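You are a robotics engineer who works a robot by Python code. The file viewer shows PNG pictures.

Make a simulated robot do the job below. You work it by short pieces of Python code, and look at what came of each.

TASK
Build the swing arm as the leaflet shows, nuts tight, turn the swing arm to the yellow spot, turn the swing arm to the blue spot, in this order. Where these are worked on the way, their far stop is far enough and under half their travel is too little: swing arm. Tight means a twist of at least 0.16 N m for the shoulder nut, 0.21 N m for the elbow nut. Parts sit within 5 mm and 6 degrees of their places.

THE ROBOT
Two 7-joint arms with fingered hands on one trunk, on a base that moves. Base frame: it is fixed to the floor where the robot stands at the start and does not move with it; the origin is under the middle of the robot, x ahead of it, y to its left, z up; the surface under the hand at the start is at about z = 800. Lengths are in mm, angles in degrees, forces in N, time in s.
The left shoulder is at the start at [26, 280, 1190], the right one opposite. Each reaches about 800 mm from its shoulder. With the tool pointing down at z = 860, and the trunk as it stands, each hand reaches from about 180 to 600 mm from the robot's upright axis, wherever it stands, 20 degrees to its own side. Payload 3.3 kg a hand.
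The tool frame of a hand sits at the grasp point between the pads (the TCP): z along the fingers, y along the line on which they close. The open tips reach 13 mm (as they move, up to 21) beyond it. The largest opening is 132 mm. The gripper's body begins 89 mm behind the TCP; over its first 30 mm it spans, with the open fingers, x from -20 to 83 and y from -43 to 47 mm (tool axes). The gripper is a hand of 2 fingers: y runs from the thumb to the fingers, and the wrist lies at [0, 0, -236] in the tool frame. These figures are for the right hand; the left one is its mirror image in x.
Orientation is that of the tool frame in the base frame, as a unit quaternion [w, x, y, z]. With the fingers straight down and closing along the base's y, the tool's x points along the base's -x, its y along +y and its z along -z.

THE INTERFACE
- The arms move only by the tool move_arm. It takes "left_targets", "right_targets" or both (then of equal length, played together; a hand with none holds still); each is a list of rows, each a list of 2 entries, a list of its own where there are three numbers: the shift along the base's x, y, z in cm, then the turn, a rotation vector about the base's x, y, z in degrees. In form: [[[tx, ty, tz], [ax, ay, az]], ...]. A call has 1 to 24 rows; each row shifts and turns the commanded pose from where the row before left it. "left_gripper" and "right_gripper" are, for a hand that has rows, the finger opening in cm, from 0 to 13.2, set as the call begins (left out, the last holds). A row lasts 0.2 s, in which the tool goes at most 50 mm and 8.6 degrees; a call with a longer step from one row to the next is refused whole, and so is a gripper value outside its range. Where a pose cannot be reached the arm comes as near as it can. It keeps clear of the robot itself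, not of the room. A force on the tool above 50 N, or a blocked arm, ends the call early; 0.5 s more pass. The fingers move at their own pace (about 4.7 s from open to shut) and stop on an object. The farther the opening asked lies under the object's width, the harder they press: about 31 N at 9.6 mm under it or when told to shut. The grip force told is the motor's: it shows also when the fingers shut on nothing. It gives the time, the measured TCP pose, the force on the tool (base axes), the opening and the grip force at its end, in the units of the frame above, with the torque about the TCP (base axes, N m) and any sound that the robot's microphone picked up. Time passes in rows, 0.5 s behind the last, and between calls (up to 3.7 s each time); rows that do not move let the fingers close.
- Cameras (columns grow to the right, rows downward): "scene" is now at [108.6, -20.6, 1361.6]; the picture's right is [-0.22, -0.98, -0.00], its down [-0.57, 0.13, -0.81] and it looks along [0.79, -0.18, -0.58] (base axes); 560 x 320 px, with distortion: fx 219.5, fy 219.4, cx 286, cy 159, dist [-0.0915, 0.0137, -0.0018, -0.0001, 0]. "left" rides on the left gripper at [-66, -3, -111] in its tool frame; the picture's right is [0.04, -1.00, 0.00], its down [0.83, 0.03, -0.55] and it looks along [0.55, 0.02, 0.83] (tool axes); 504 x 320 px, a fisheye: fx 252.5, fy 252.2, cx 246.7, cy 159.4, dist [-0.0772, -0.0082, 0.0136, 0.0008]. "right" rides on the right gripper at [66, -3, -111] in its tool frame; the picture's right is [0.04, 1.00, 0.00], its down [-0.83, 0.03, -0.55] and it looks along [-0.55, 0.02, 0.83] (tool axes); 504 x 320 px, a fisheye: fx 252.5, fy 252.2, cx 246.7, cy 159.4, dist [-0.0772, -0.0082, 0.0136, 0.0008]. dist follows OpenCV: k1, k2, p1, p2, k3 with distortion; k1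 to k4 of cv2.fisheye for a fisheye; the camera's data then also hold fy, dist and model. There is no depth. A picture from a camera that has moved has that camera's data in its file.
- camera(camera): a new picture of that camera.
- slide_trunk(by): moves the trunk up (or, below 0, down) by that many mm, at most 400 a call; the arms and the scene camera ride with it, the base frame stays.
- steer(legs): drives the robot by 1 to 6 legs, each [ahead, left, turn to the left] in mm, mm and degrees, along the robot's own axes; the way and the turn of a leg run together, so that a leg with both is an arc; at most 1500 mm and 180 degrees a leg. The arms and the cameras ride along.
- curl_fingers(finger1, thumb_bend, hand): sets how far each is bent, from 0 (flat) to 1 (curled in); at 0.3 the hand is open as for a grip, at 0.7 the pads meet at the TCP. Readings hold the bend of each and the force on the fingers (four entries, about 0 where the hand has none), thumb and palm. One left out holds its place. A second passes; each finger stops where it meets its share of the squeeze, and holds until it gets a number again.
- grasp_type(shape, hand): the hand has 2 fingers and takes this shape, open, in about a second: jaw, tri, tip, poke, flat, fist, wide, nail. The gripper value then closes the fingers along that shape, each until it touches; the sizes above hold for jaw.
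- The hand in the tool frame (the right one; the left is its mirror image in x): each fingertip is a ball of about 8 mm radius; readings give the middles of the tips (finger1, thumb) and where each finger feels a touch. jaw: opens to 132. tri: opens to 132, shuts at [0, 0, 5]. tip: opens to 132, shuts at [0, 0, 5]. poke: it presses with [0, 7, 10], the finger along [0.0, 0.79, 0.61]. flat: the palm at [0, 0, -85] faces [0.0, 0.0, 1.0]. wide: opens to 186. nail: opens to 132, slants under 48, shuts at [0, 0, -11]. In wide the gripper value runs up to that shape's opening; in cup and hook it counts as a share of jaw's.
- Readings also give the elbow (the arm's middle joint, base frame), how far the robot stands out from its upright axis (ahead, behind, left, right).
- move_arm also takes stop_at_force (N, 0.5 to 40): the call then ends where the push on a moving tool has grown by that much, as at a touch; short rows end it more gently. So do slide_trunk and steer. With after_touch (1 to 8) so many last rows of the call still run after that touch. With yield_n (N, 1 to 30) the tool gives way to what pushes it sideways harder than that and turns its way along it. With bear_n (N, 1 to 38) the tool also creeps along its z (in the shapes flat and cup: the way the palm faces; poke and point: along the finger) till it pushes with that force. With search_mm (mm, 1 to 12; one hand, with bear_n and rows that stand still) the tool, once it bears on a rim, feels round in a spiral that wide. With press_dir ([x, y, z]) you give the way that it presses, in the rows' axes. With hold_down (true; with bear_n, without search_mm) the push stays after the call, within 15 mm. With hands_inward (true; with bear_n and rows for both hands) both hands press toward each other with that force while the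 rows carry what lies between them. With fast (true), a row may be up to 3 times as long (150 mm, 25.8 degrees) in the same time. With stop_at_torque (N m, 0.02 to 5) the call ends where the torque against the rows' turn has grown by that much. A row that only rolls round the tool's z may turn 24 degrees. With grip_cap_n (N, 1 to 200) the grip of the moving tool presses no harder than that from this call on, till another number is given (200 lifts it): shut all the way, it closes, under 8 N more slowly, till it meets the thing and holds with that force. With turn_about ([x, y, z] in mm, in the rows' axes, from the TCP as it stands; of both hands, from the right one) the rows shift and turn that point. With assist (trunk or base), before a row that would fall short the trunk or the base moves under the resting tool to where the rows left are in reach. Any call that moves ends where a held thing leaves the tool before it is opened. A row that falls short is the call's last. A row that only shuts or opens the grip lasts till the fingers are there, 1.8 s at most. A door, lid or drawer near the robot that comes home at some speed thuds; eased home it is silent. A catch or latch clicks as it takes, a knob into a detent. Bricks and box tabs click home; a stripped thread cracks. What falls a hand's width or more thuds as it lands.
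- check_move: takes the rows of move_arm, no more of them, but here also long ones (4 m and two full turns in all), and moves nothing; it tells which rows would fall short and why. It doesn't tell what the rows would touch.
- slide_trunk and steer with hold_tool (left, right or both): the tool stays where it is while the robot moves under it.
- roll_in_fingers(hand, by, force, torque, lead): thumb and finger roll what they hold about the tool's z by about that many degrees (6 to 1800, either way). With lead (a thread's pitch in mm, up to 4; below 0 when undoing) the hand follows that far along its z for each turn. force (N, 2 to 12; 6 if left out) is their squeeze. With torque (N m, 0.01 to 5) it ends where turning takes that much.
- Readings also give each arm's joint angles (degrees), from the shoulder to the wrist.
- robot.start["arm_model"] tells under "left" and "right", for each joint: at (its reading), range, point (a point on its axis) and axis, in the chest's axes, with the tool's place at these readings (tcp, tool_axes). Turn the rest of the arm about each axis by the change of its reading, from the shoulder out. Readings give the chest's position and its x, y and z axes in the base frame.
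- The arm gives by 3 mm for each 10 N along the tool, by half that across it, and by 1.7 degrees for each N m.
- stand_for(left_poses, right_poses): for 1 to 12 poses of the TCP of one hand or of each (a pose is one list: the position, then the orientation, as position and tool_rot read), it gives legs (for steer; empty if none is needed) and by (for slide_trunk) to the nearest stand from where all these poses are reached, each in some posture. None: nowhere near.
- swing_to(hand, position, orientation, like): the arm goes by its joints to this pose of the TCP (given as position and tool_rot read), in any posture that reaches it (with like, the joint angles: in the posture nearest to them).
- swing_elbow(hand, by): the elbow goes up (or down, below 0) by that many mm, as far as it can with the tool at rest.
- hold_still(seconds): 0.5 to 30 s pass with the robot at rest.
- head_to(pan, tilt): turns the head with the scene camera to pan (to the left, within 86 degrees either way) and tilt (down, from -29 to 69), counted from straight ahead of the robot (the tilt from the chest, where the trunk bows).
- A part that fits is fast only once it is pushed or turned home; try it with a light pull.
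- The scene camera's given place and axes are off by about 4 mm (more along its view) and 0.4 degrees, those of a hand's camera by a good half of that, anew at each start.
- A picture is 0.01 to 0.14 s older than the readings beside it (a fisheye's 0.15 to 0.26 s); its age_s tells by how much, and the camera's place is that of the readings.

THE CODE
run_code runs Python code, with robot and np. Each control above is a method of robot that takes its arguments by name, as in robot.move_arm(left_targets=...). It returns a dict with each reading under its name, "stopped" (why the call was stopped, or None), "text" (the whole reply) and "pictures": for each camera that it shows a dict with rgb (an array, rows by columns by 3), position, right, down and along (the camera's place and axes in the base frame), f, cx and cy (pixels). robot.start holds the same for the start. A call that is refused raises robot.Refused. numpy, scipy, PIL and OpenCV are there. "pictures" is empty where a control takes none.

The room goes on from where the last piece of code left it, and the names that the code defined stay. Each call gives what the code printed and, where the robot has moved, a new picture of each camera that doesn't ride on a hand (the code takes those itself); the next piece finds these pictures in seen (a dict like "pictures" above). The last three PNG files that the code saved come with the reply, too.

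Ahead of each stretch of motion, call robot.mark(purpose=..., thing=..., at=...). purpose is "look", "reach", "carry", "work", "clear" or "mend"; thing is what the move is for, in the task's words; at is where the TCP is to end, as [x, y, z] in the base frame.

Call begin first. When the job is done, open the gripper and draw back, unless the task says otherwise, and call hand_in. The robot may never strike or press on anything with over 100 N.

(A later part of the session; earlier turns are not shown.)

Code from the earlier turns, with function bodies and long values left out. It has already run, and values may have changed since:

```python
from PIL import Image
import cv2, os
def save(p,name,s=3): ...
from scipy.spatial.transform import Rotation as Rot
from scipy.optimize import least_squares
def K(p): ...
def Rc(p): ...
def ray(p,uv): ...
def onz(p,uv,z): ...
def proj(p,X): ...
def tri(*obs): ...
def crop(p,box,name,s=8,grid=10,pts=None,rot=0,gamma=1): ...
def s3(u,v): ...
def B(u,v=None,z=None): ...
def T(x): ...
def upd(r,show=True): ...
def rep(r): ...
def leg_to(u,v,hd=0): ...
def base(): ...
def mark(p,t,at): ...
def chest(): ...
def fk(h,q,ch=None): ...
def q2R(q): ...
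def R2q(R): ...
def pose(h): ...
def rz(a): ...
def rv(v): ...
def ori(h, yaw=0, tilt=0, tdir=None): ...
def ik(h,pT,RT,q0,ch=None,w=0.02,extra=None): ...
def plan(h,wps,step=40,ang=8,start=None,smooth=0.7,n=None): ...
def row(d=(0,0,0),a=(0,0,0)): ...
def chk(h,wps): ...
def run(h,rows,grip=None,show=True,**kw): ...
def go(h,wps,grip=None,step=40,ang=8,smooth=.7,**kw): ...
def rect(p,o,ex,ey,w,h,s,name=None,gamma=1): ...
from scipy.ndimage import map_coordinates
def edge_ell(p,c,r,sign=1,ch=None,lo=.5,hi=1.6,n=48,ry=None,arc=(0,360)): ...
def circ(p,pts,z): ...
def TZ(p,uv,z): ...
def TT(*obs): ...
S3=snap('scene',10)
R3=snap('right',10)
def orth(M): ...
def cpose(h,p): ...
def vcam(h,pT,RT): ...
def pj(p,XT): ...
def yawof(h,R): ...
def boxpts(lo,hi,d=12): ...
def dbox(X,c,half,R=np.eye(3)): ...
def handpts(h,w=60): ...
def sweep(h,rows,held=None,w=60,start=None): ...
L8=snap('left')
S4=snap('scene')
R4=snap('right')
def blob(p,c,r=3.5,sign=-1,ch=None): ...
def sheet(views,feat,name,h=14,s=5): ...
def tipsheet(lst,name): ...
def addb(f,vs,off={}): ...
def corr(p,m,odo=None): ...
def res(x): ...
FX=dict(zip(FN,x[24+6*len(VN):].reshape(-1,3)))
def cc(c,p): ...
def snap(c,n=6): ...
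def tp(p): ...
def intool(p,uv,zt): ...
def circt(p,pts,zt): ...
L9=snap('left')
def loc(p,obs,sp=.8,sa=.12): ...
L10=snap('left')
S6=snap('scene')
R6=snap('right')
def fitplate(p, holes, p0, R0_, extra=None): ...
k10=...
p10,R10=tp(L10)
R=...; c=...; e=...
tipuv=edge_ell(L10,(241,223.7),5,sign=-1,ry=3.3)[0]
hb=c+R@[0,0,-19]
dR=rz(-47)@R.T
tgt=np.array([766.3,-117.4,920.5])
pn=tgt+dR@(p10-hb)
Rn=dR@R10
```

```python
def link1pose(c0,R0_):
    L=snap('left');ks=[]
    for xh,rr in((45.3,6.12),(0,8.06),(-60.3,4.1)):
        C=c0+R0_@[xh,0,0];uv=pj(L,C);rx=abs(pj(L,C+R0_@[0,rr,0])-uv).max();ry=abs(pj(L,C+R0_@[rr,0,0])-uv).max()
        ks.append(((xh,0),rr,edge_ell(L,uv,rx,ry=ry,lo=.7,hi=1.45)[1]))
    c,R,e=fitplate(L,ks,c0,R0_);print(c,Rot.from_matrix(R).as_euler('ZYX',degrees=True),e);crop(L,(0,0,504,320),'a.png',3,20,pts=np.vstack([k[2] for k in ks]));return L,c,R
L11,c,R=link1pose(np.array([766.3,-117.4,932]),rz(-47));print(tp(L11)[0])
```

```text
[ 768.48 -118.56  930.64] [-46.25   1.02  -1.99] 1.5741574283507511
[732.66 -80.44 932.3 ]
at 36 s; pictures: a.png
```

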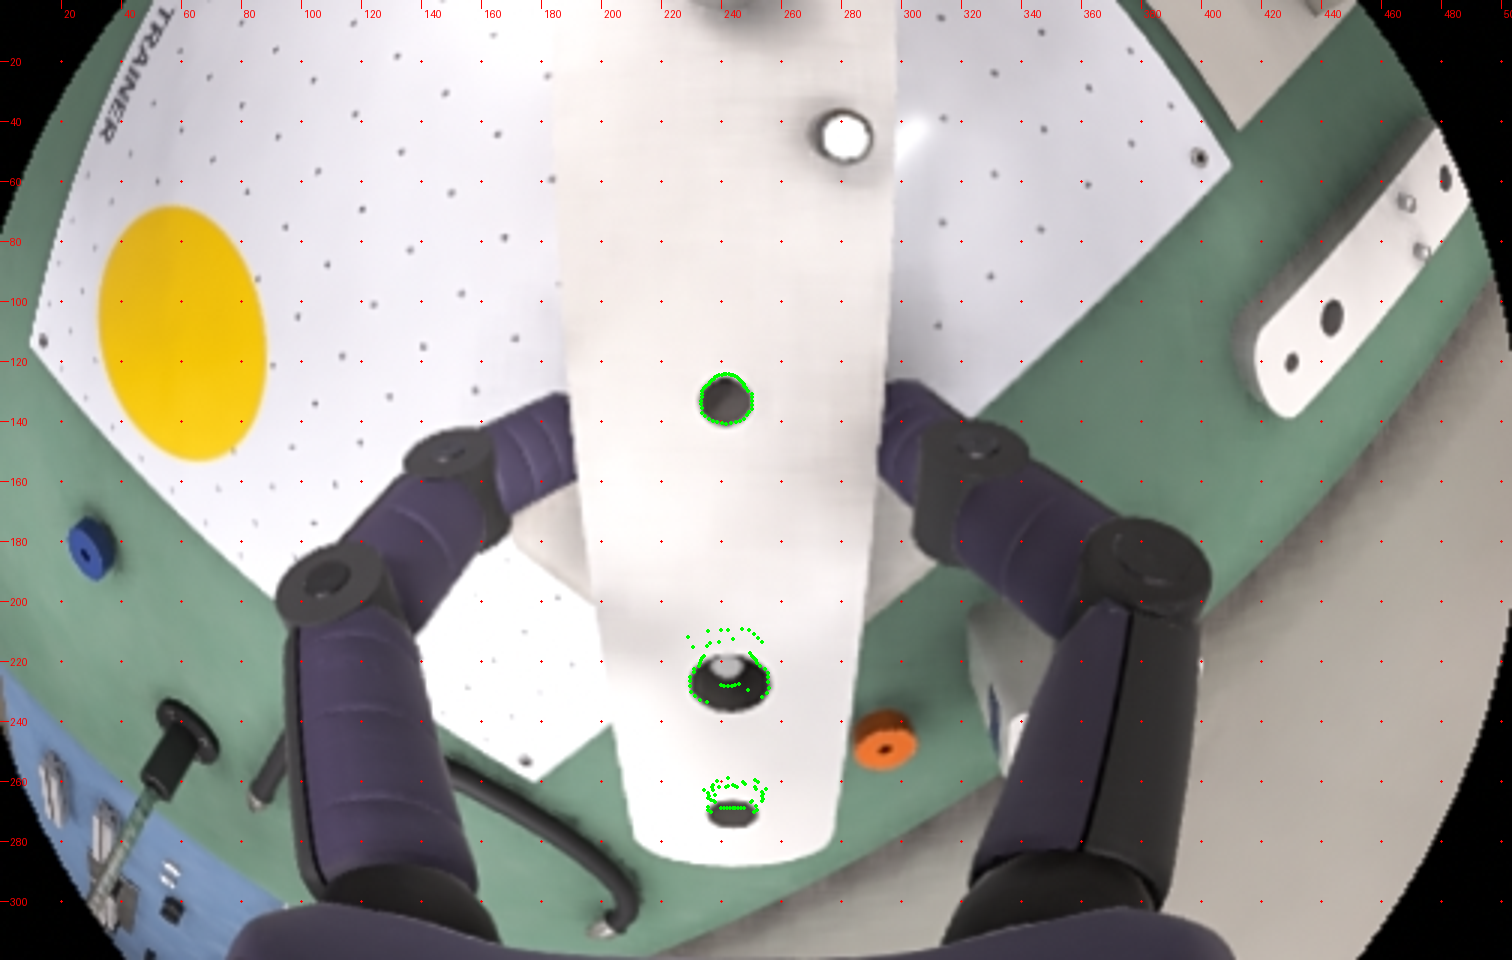

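```python
L11,c,R=link1pose(np.array([766.3,-117.4,938]),rz(-47))
r=run('left',[row((-.7,.9,0))]+[row((0,0,-1.2))]*5+[row()]*2,yield_n=1.5,stop_at_force=8)
```

```text
[ 767.02 -117.55  937.54] [-46.68   0.04   0.96] 0.1464462505376116
t 37.9 stopped: None
   left_mean force : [-1.84, 4.1, 1.6]
   left_touch : [[0.2, 26.2, 4.2], [-1.5, -24.8, 4.1]]
   right_mean force : [0.04, 0.04, -0.32]
   left joints allow a turn about the tool's z of : [210.0, -150.0]
   left T [732.2 -79.6 927.8] F [-2.1  3.2  1.4] M [-0.09 -0.03  0.02] w 45.3 g 23.0 j [ 114    1 -133   65  -66   41   33]
   right T [ 489.8 -444.  1181.2] F [-0.   0.2 -0.5] M [-0.03 -0.02  0.  ] w 131.9 g 0.0 j [ 158   20 -124   96  -84   60   60]
at 38 s; pictures: scene, a.png
```

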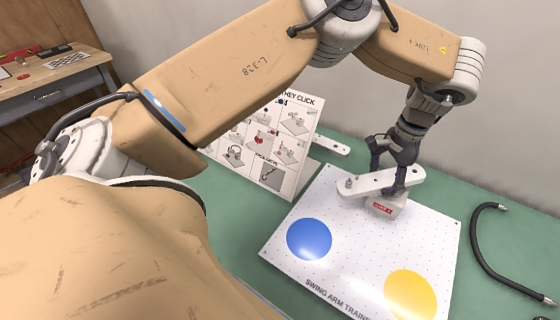

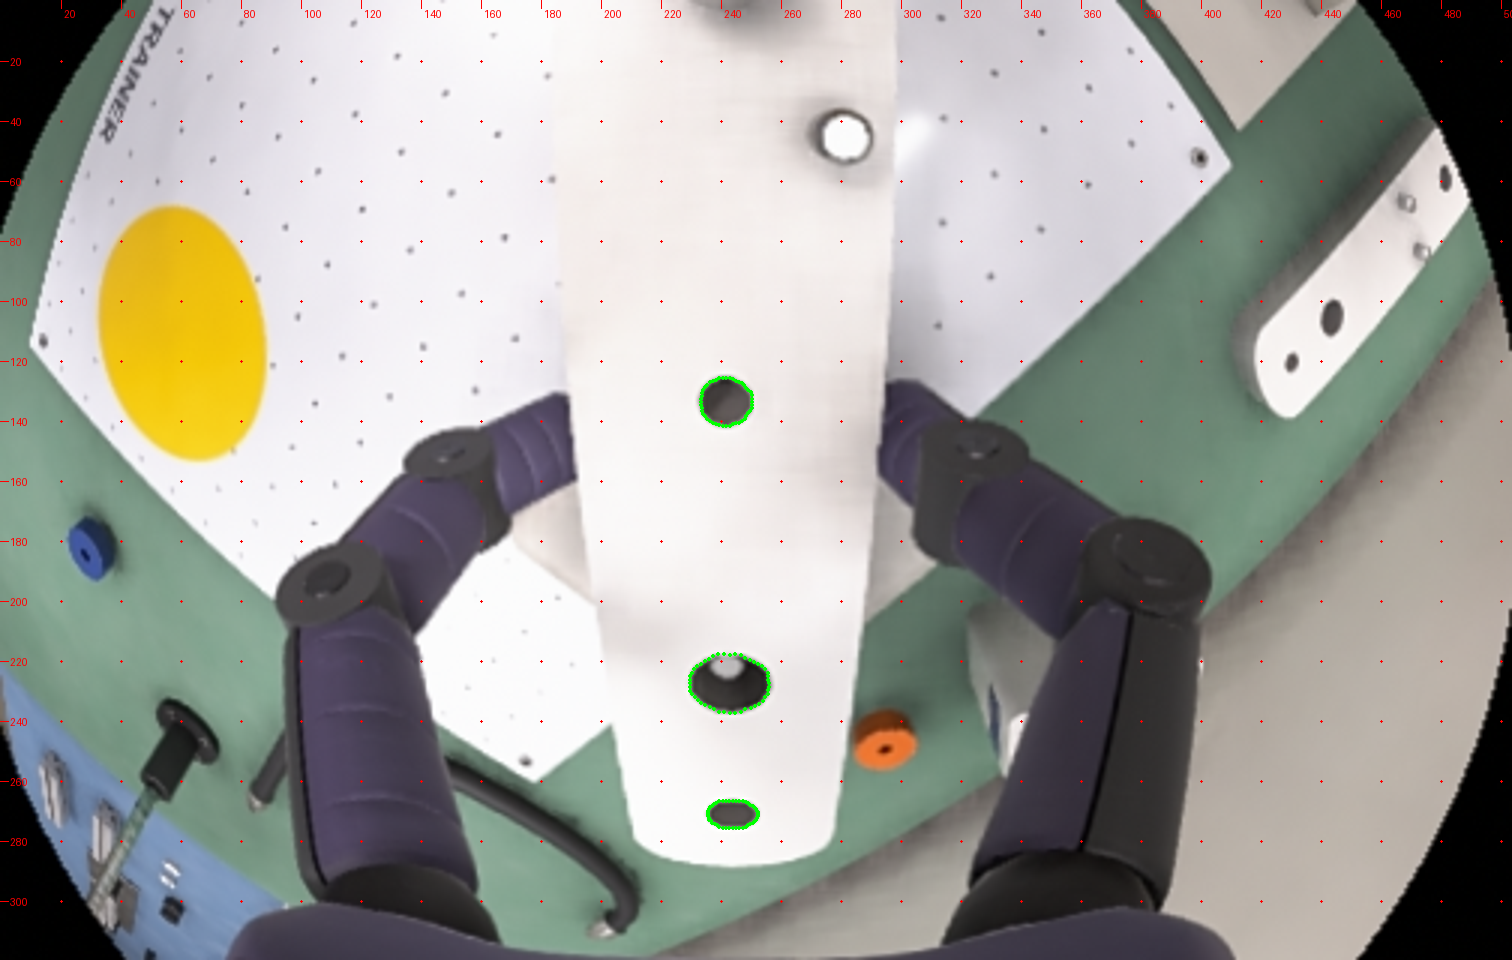

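```python
def darkholes(L,guesses):
    g=L['rgb'].mean(2);out=[]
    for uv in guesses:
        u,v=np.round(uv).astype(int);w=g[max(v-22,0):v+22,u-22:u+22];m=(w<(np.percentile(w,75)+w.min())/2+10).astype(np.uint8)
        cs,_=cv2.findContours(m,cv2.RETR_EXTERNAL,cv2.CHAIN_APPROX_NONE);cs=[k for k in cs if len(k)>10]
        k=min(cs,key=lambda k:np.linalg.norm(k.mean(0)[0]-[22,min(22,v)]));x,y,ww,hh=cv2.boundingRect(k)
        out.append(edge_ell(L,(u-22+x+ww/2-.5,max(v-22,0)+y+hh/2-.5),ww/2,ry=hh/2,lo=.75,hi=1.35))
    return out
def link1pose(c0,R0_):
    L=snap('left');hl=((45.3,6.12),(0,8.06),(-60.3,4.1))
    ks=[((xh,0),rr,k[1]) for (xh,rr),k in zip(hl,darkholes(L,[pj(L,c0+R0_@[xh,0,0]) for xh,_ in hl]))]
    c,R,e=fitplate(L,ks,c0,R0_);print(c,Rot.from_matrix(R).as_euler('ZYX',degrees=True),e,'bottom',c+R@[0,0,-19]);crop(L,(150,100,340,300),'a.png',6,20,pts=np.vstack([k[2] for k in ks]));return L,c,R
L12,c,R=link1pose(np.array([766.3,-117.4,936]),rz(-47));print(tp(L12)[0])
```

```text
[ 764.8  -114.59  937.98] [-46.68  -6.07   1.34] 0.12807570513515343 bottom [ 766.5  -115.75  919.09]
[731.63 -78.7  926.53]
at 38 s; pictures: a.png
```

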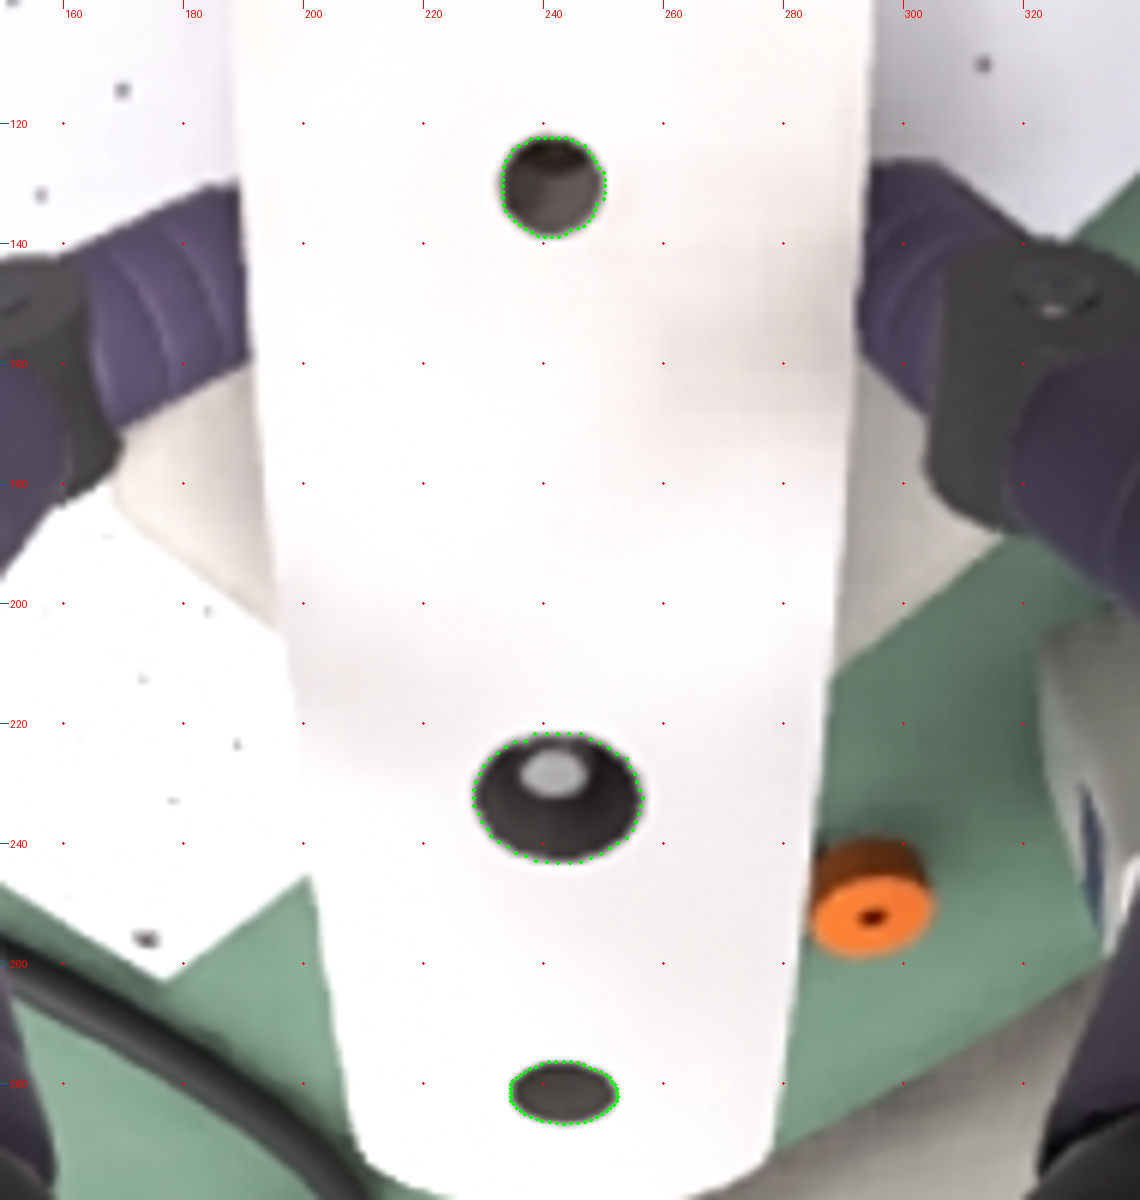

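```python
R7=snap('right',12);S7=snap('scene',12)
def ring(c,r,n=36,R=np.eye(3)): return np.array([np.array(c)+R@[r*np.cos(t),r*np.sin(t),0] for t in np.linspace(0,2*np.pi,n,endpoint=False)])
def multi(items,name,cols=None):
    ims=[]
    for it in items:
        crop(*it[:2],'_t.png',*it[2:]);ims.append(Image.open('_t.png').copy())
    os.remove('_t.png');cols=cols or len(ims);w=max(i.width for i in ims);h=max(i.height for i in ims)
    W=Image.new('RGB',(w*cols,h*((len(ims)+cols-1)//cols)))
    for i,im in enumerate(ims): W.paste(im,(w*(i%cols),h*(i//cols)))
    W.save(name)
s=TZ(L8,(123.7,139.7),899)
mp=pj(L8,np.vstack([ring(s,7.5),ring(s+[0,0,17.5],7.5),ring(s+[0,0,32],3.2,16),ring(s+[0,0,17.5],4,16),ring(s,30,60)]))
multi([(L8,(96,122,144,170),16,5,mp),(L8,(96,122,144,170),16,0)],'a.png')
multi([(R4,(400,145,436,181),20,5,pj(R4,[s,s+[0,0,17],s+[0,0,32]])),(R7,(400,145,436,181),20,5,pj(R7,ring(c,8,16,R)))],'b.png')
c2=FX['l2h'];print(TZ(L9,(440,78.5),820.3))
lines=np.array([[886,v,z] for v in np.arange(60,200,6) for z in(820.3,802.3)])
crop(L9,(400,40,490,130),'c.png',12,5,pj(L9,lines))
```

```text
[896.   111.58 820.3 ]
at 38 s; pictures: a.png, b.png, c.png
```

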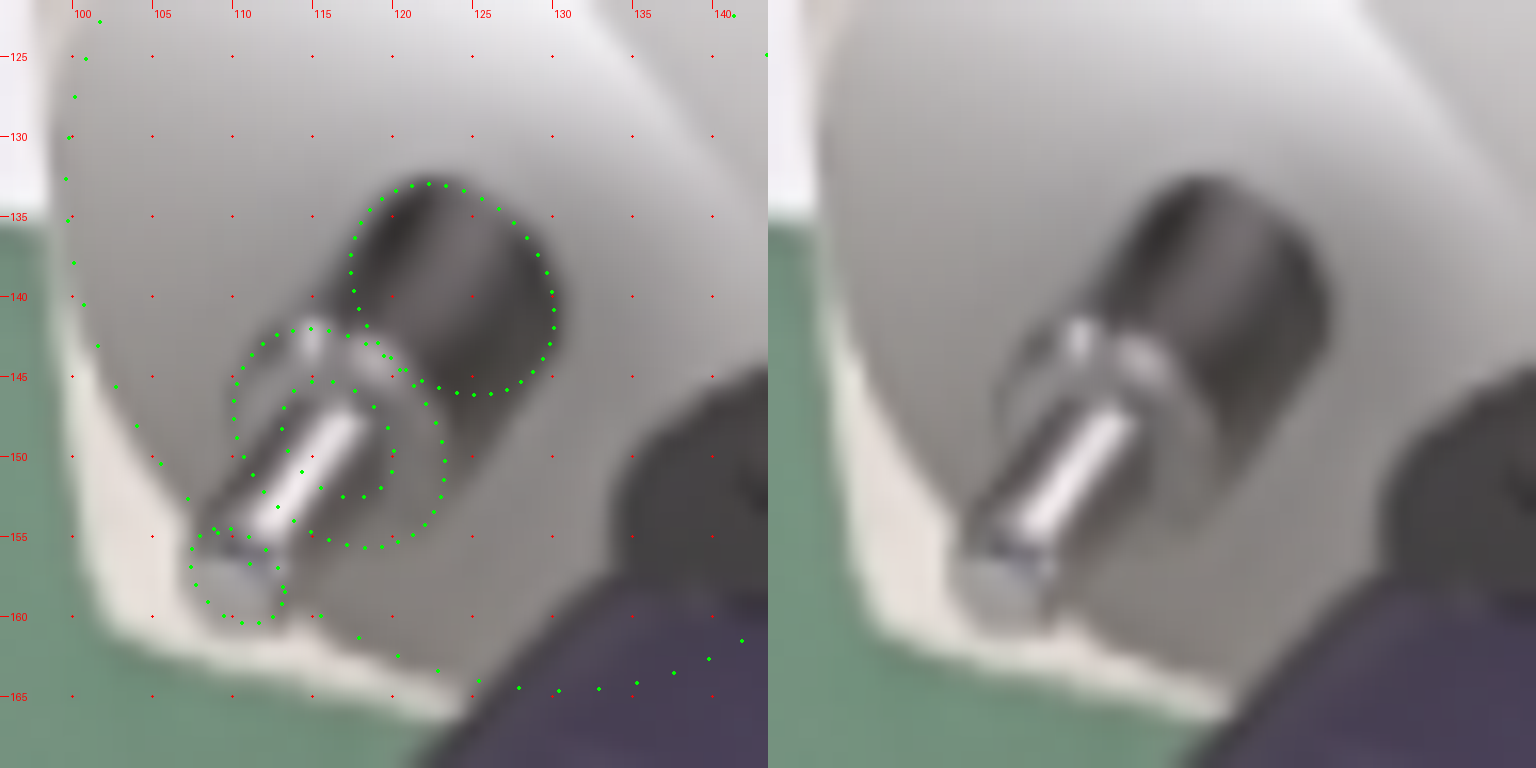

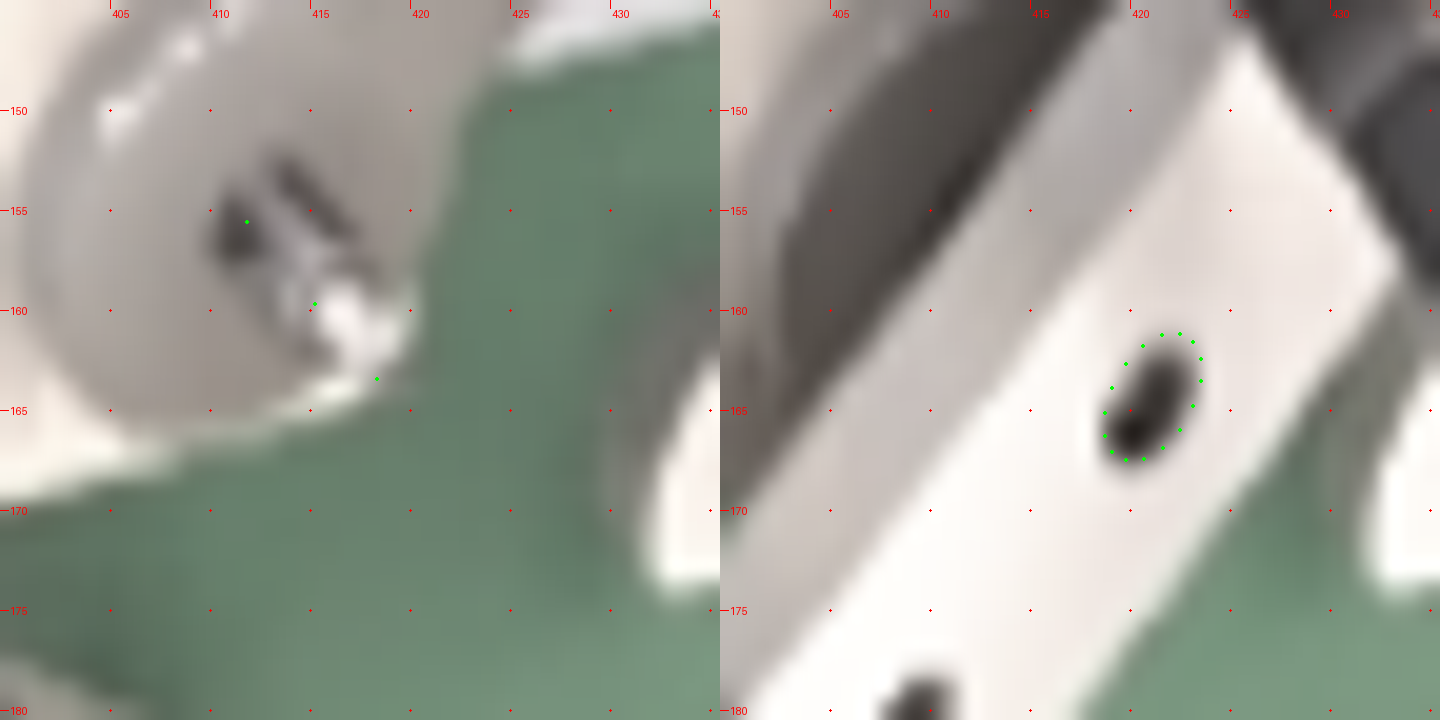

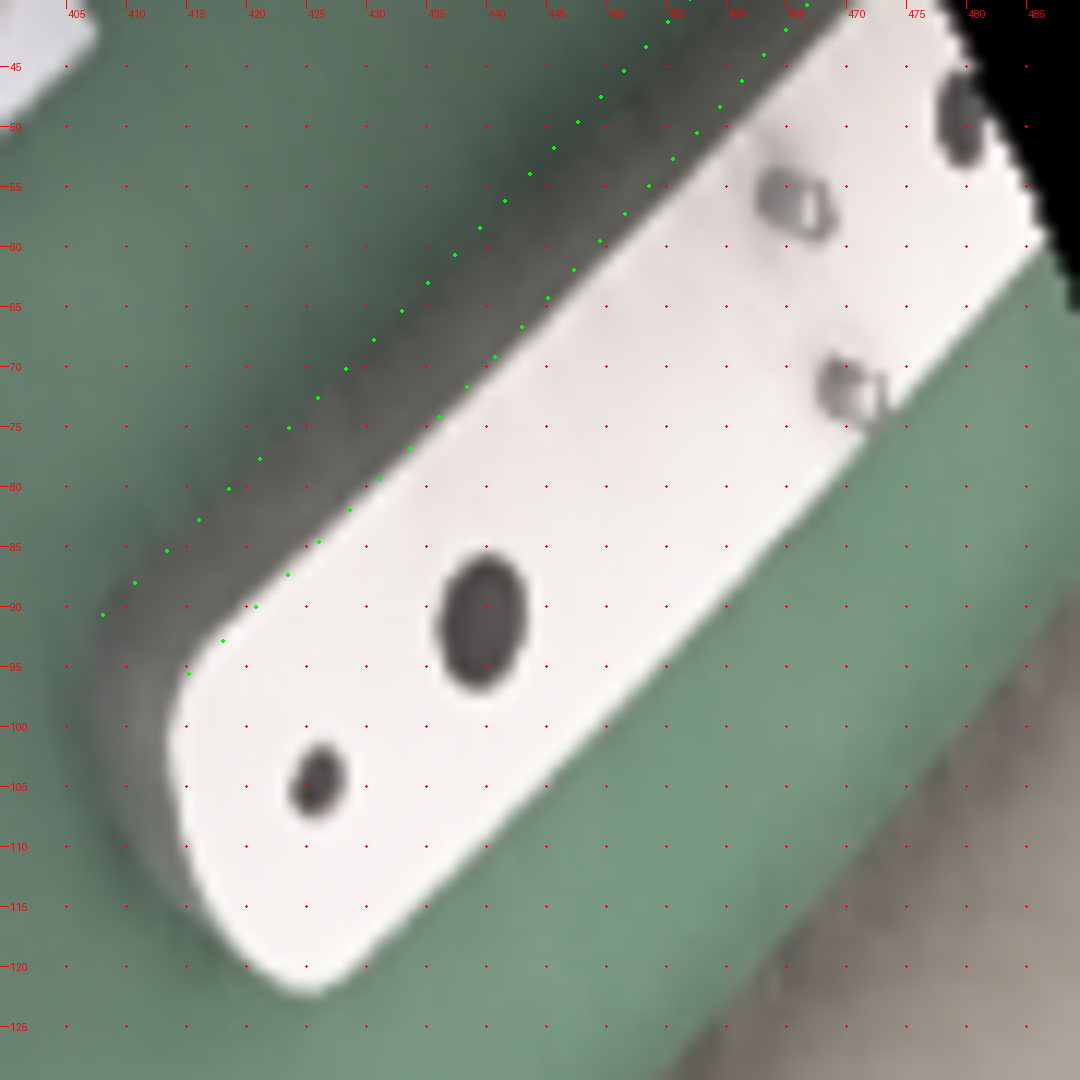

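```python
tipuv=edge_ell(L12,(241.7,228.3),5.3,sign=-1,ry=3.8)[0];print(tipuv,[TZ(L12,tipuv,z) for z in(934,935,936)])
p12,R12=tp(L12);hb=c+R@[0,0,-18];print(hb)
dR=rz(-47)@rv([.7,0,0])@R.T
tgt=TZ(L12,tipuv,935);tgt[2]=921.5
pn=tgt+dR@(p12-hb);Rn=dR@R12
defl=np.array([-1.9*.15,3.5*.15,4*.3])   # spring of the arm under the present load
rows=plan('left',[(pn,Rn)],ang=3,start=(p12-defl,R12));print(pn)
print(robot.check_move(left_targets=rows+[row((0,0,-20))])['text'])
r=run('left',rows+[row()]*2)
```

```text
[241.88 228.53] [array([ 764.58, -114.95,  934.  ]), array([ 763.95, -114.26,  935.  ]), array([ 763.32, -113.57,  936.  ])]
[ 766.41 -115.69  920.08]
[730.14 -77.7  933.27]
every row is in reach
left fingertips at the last pose, as now bent (base frame): [[662.0, -271.0, 910.0], [714.0, -240.0, 910.0]]
t 39.1 stopped: None
   left_mean force : [3.1, -3.01, -3.53]
   left_touch : [[-0.1, 25.9, 4.2], [-0.3, -23.7, 4.1]]
   right_mean force : [0.05, 0.15, -0.5]
   left joints allow a turn about the tool's z of : [190.0, -160.0]
   left T [732.8 -80.5 932.8] F [ 3.2 -1.8 -3.9] M [-0.02 -0.06  0.04] w 45.2 g 22.7 j [ 111  -10 -145   48  -71   57   22]
   right T [ 489.9 -444.9 1181.4] F [ 0.4  1.  -0.8] M [ 0.03  0.02 -0.03] w 131.9 g 0.0 j [ 159   20 -124   96  -84   60   60]
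at 39 s; pictures: scene
```

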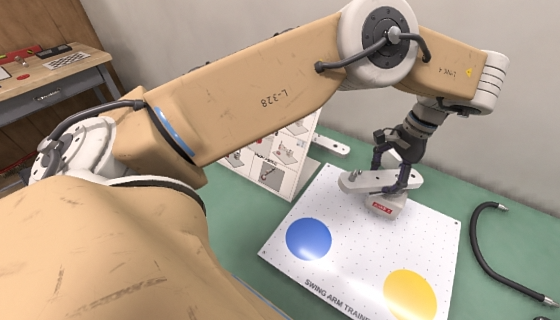

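```python
L13,c,R=link1pose(np.array([764,-115,939]),rz(-47));print(tp(L13)[0],c+R@[0,0,-18])
crop(L13,(220,210,265,255),'a.png',16,5,pts=pj(L13,ring([tgt[0],tgt[1],935],3.1,20)))
```

```text
[ 768.56 -118.39  931.18] [-46.81   7.59   0.39] 0.14650608359823752 bottom [ 766.94 -116.47  912.34]
[733.65 -80.78 932.94] [ 767.02 -116.57  913.34]
at 39 s; pictures: a.png
```

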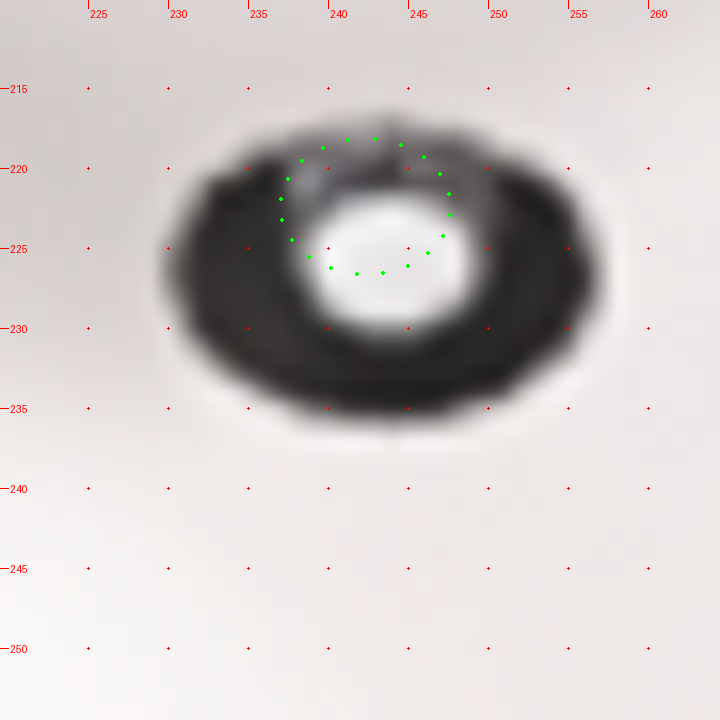

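```python
p13,R13=tp(L13);hb=c+R@[0,0,-15]
dR=rz(-46.9)@R.T
pn=hb+np.array([.3,-.3,-1])+dR@(p13-hb);Rn=dR@R13;print(pn)
r=run('left',plan('left',[(pn,Rn)],ang=2,start=(p13,R13))+[row((0,0,-1.5))]*3+[row()]*2,stop_at_force=7)
```

```text
[732.85 -79.69 925.28]
t 41.0 stopped: None
   left_mean force : [1.6, -4.11, -1.3]
   left_touch : [[0.6, 25.5, 4.2], [0.6, -24.2, 3.5]]
   right_mean force : [-0.1, 0.0, -0.19]
   left joints allow a turn about the tool's z of : [210.0, -150.0]
   left T [731.7 -78.4 922.7] F [ 3.2 -3.9 -2.2] M [-0.05 -0.05 -0.02] w 45.6 g 23.7 j [ 113    5 -127   67  -69   35   31]
   right T [ 491.4 -443.7 1182.7] F [-0.5  0.2  0.6] M [0. 0. 0.] w 131.9 g 0.1 j [ 158   20 -124   96  -84   60   60]
at 41 s; pictures: scene
```

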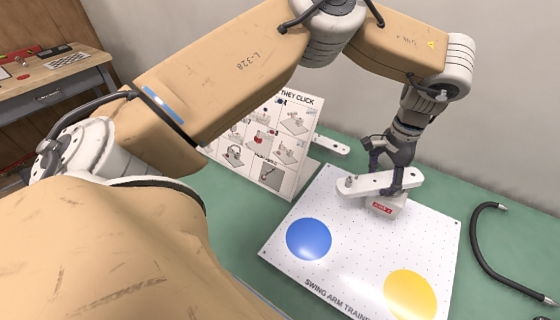

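```python
def edgepts(L,c0,R0_,xs,y,w=4):
    g=L['rgb'].astype(float).mean(2);out=[]
    for x_ in xs:
        uv=pj(L,[c0+R0_@[x_,y+t,0] for t in np.linspace(-w,w,81)]);v=map_coordinates(g,[uv[:,1],uv[:,0]],order=3,mode='nearest');out.append(uv[np.argmax(abs(np.gradient(v)))])
    return np.array(out)
def link1pose(c0,R0_):
    L=snap('left');hl=((45.3,6.12),(-60.3,4.1))
    ks=[((xh,0),rr,k[1]) for (xh,rr),k in zip(hl,darkholes(L,[pj(L,c0+R0_@[xh,0,0]) for xh,_ in hl]))]
    pt,Rt=tp(L);g=pt+Rt@[0,0,5]
    c,R,e=fitplate(L,ks,c0,R0_,extra=lambda c,R:[((R.T@(g-c))[2]+9.6)*10]);print(c,Rot.from_matrix(R).as_euler('ZYX',degrees=True),e,'tcp',pt);crop(L,(0,0,504,320),'a.png',3,20,pts=np.vstack([k[2] for k in ks]));return L,c,R
L14,c,R=link1pose(np.array([766,-117,926]),rz(-47))
```

```text
[ 765.58 -116.58  931.11] [-47.34  -1.88  -0.48] 0.1460394935792891 tcp [731.38 -78.63 924.8 ]
at 41 s; pictures: a.png
```

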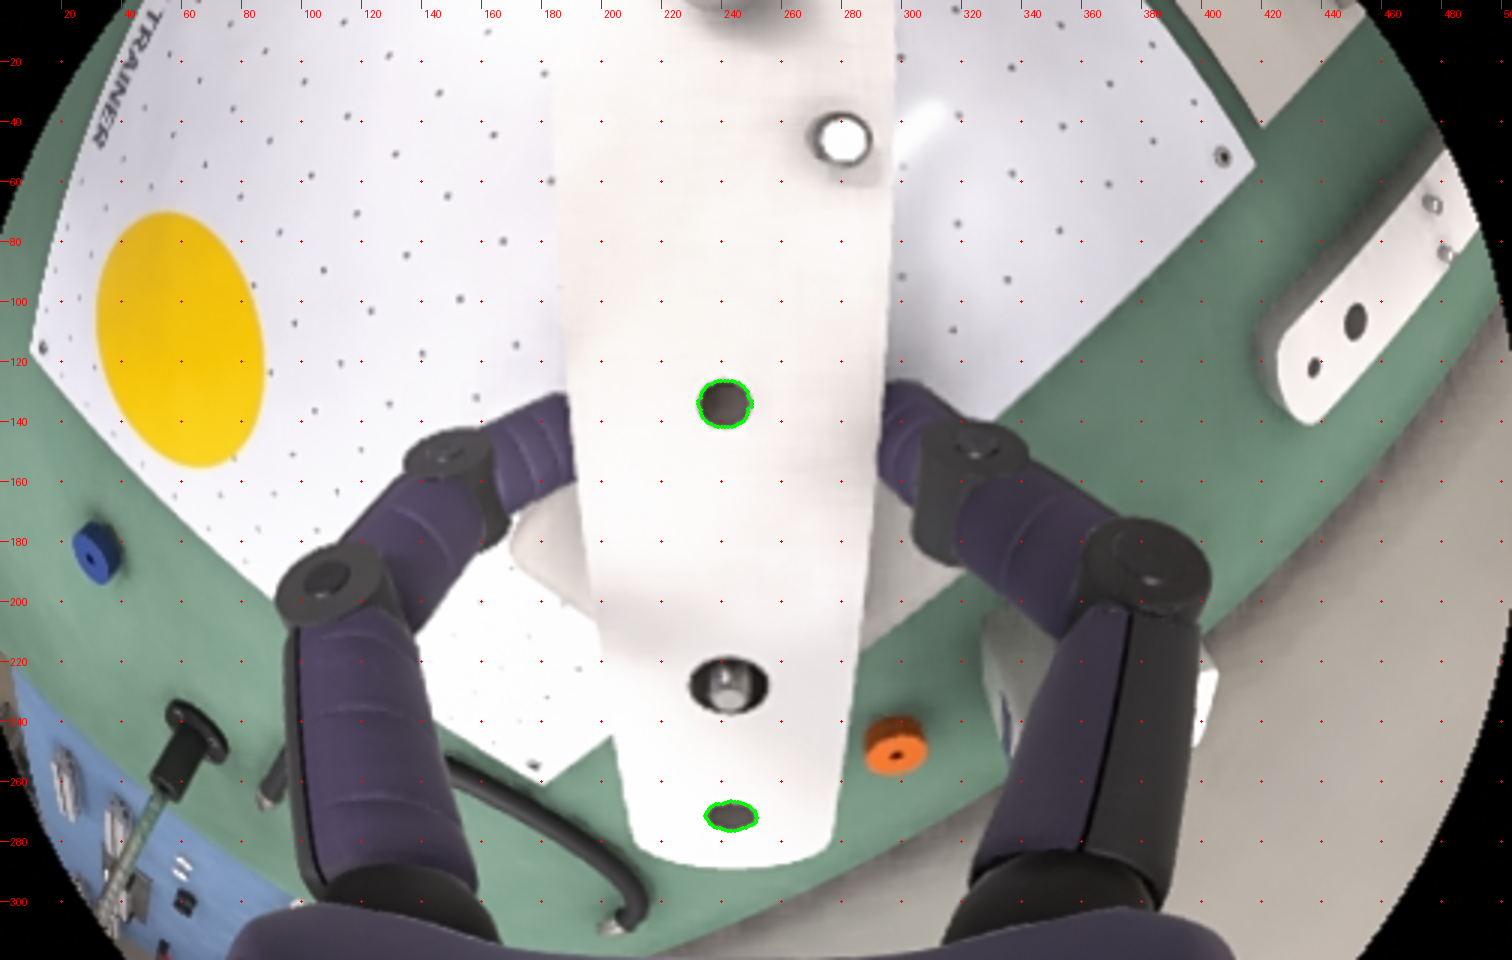

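```python
ax=rz(-47)@[0,1,0]
r=run('left',[row((1.0,-1.7,0),ax*1.5)]+[row((0,0,-1.3))]*4+[row()]*3,stop_at_force=7)
```

```text
t 43.4 stopped: None
   left_mean force : [1.76, -0.74, -1.96]
   left_touch : [[0.2, 26.4, 5.5], [0.1, -23.5, 3.5]]
   right_mean force : [0.0, -0.08, 0.01]
   left joints allow a turn about the tool's z of : [210.0, -150.0]
   left T [730.9 -80.3 915. ] F [ 3.7 -0.5 -2.5] M [-0.05 -0.03  0.11] w 45.2 g 23.0 j [ 112    2 -129   64  -70   37   30]
   right T [ 491.8 -443.3 1182.7] F [-0.2  0.1 -0.4] M [-0.03 -0.01  0.01] w 131.9 g 0.1 j [ 158   20 -124   96  -84   60   60]
at 43 s; pictures: scene
```

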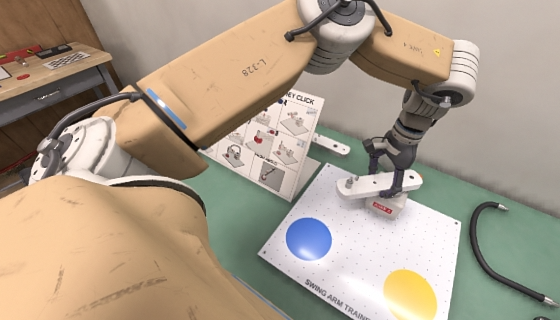

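```python
L15,c,R=link1pose(np.array([766,-117,926]),rz(-47))
```

```text
[ 765.87 -118.25  919.29] [-46.95   1.6    0.03] 0.16483377184350156 tcp [731.18 -80.44 916.06]
at 43 s; pictures: a.png
```

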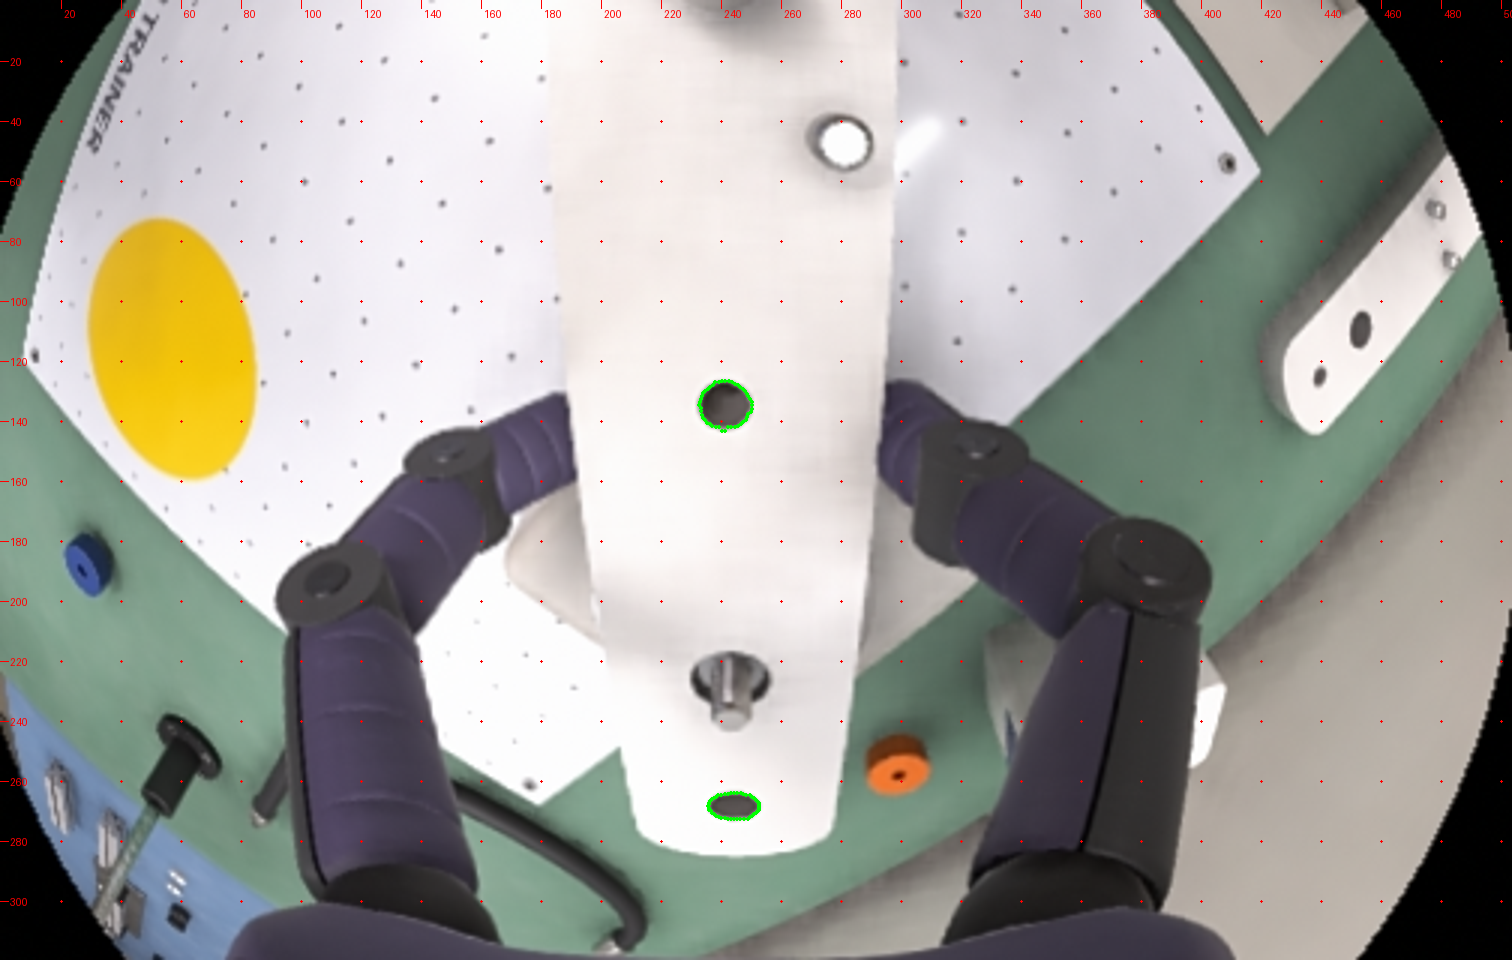

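```python
r=run('left',[row((.4,-.2,-1.2))]+[row((0,0,-1.2))]*5,stop_at_force=8)
```

```text
t 45.3 stopped: stopped in row 6 (left hand): the force on the tool changed by as much as was asked; the commanded pose now lies on the row's line, as far along as the tool got
   left_touch : [[0.3, 26.4, 5.3], [-0.3, -24.4, 4.1]]
   left joints allow a turn about the tool's z of : [210.0, -150.0]
   stopped in row 6 (left hand) : the force on the tool changed by as much as was asked; the commanded pose now lies on the row's line, as far along as the tool got
   left T [732.  -79.7 915. ] F [ 1.7  0.3 -0.6] M [-0.05 -0.03  0.02] w 45.3 g 23.2 j [ 111    3 -129   64  -70   36   30]
   right T [ 491.4 -443.2 1182.8] F [-0.2 -0.   0.1] M [-0.02 -0.    0.02] w 131.9 g 0.1 j [ 158   20 -124   96  -84   60   60]
at 45 s; pictures: scene
```

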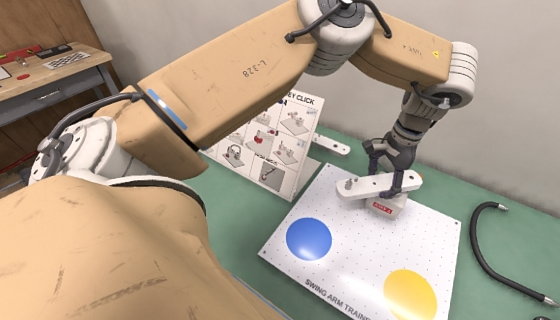

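```python
L16,c,R=link1pose(np.array([766,-117,919]),rz(-47))
R8=snap('right',10)
k=edge_ell(R8,pj(R8,FX['bn']),9,sign=-1,ch=[0,-1,1]);print(circ(R8,k[1],818))
print(TT((L16,blob(L16,pj(L16,FX['on']),3)),(L9,blob(L9,pj(L9,FX['on']),3)),(S4,(417.3,175.9)),(R3,(281.2,199.3))))
multi([(L12,(278,232,314,268),16,5,pj(L12,np.vstack([ring([926,-183,817.5],14.5),ring([926,-183,801.5],14.5)]))),(S3,(380,250,416,286),16,5,pj(S3,np.vstack([ring([541.7,-415.2,817.5],17.5),ring([541.7,-415.2,801.5],17.5)])))],'b.png')
```

```text
[ 765.99 -115.7   918.81] [-46.77  -0.5   -0.72] 0.1357469290140133 tcp [731.49 -78.02 913.72]
[ 541.   -415.05   17.71]
(array([ 925.71, -183.15,  818.36]), [[-0.5, -0.4], [0.4, 0.3], [0.0, -0.2], [-0.0, -0.1]])
at 45 s; pictures: a.png, b.png
```

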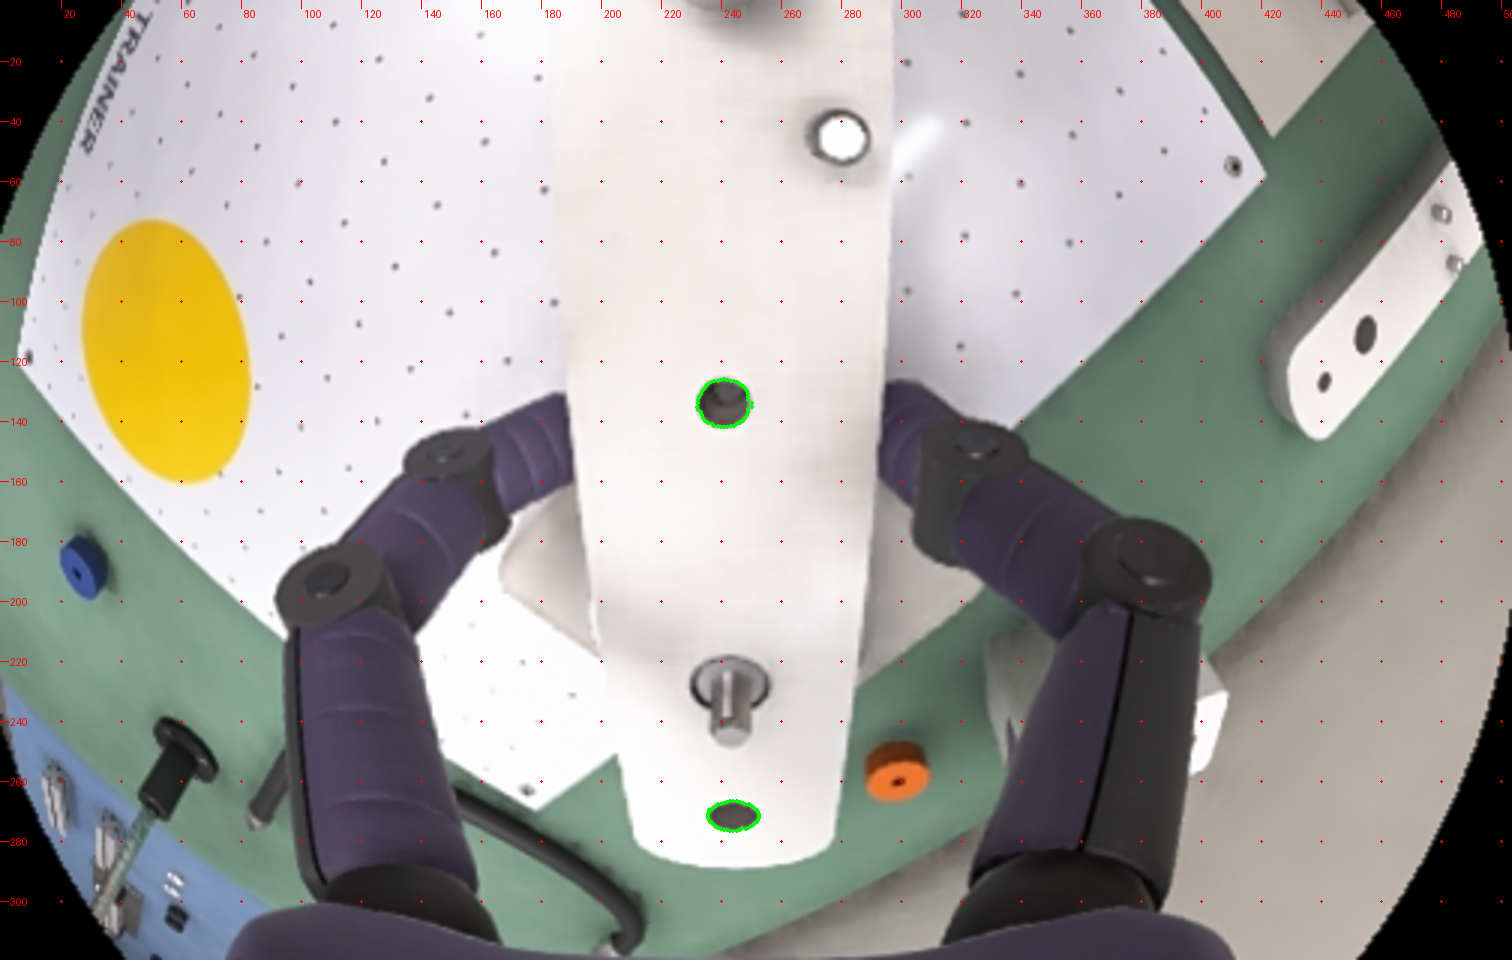

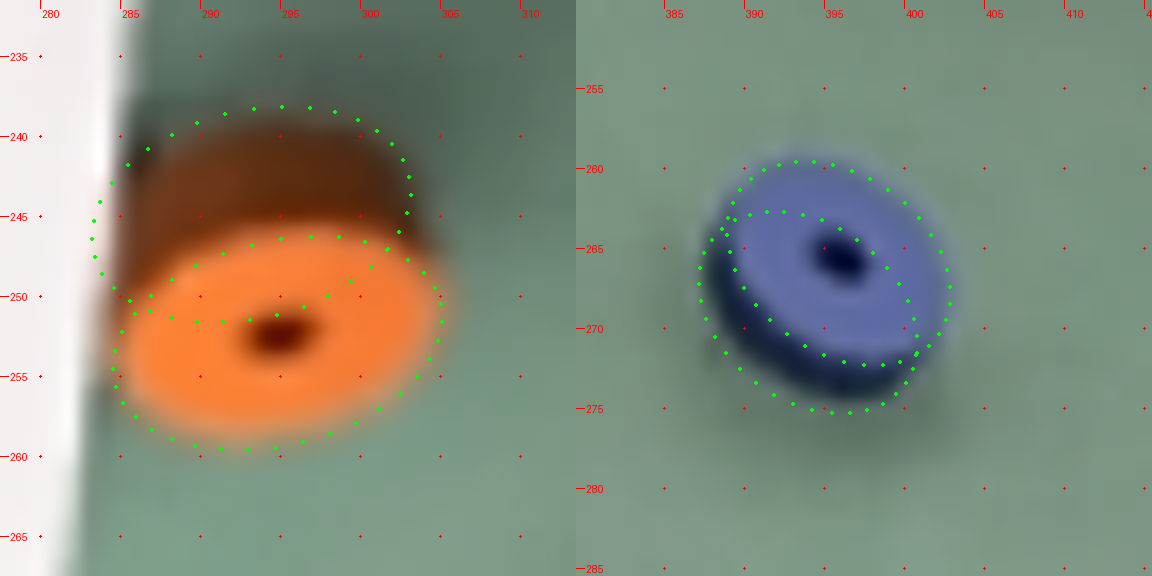

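```python
mark('clear','upper arm',[600,-100,1000])
run('left',[row()]*2,grip=62,show=False)
r=run('left',plan('left',[([728,-77,965],None),([680,-85,1000],ori('left',-35)),([600,-100,1000],ori('left',-21))],30,6)+[row()])
L17=snap('left');crop(L17,(0,0,504,320),'a.png',3,20)
print(leg_to(224,-255,-45))
```

```text
t 49.0 stopped: None
   left joints allow a turn about the tool's z of : [270.0, -80.0]
   left T [ 598.6 -100.2  998.7] F [ 0.6 -0.5 -0.1] M [ 0.   -0.02 -0.01] w 62.0 g 0.0 j [ 125   14 -107  109  -72   28   90]
   right T [ 489.8 -444.2 1182.8] F [-0.7 -0.4 -0.6] M [-0.    0.02  0.  ] w 131.9 g 0.0 j [ 158   19 -124   95  -84   60   59]
[63.57833239887533, -111.68329827708645, -29.000000000000004]
at 49 s; pictures: scene, a.png
```

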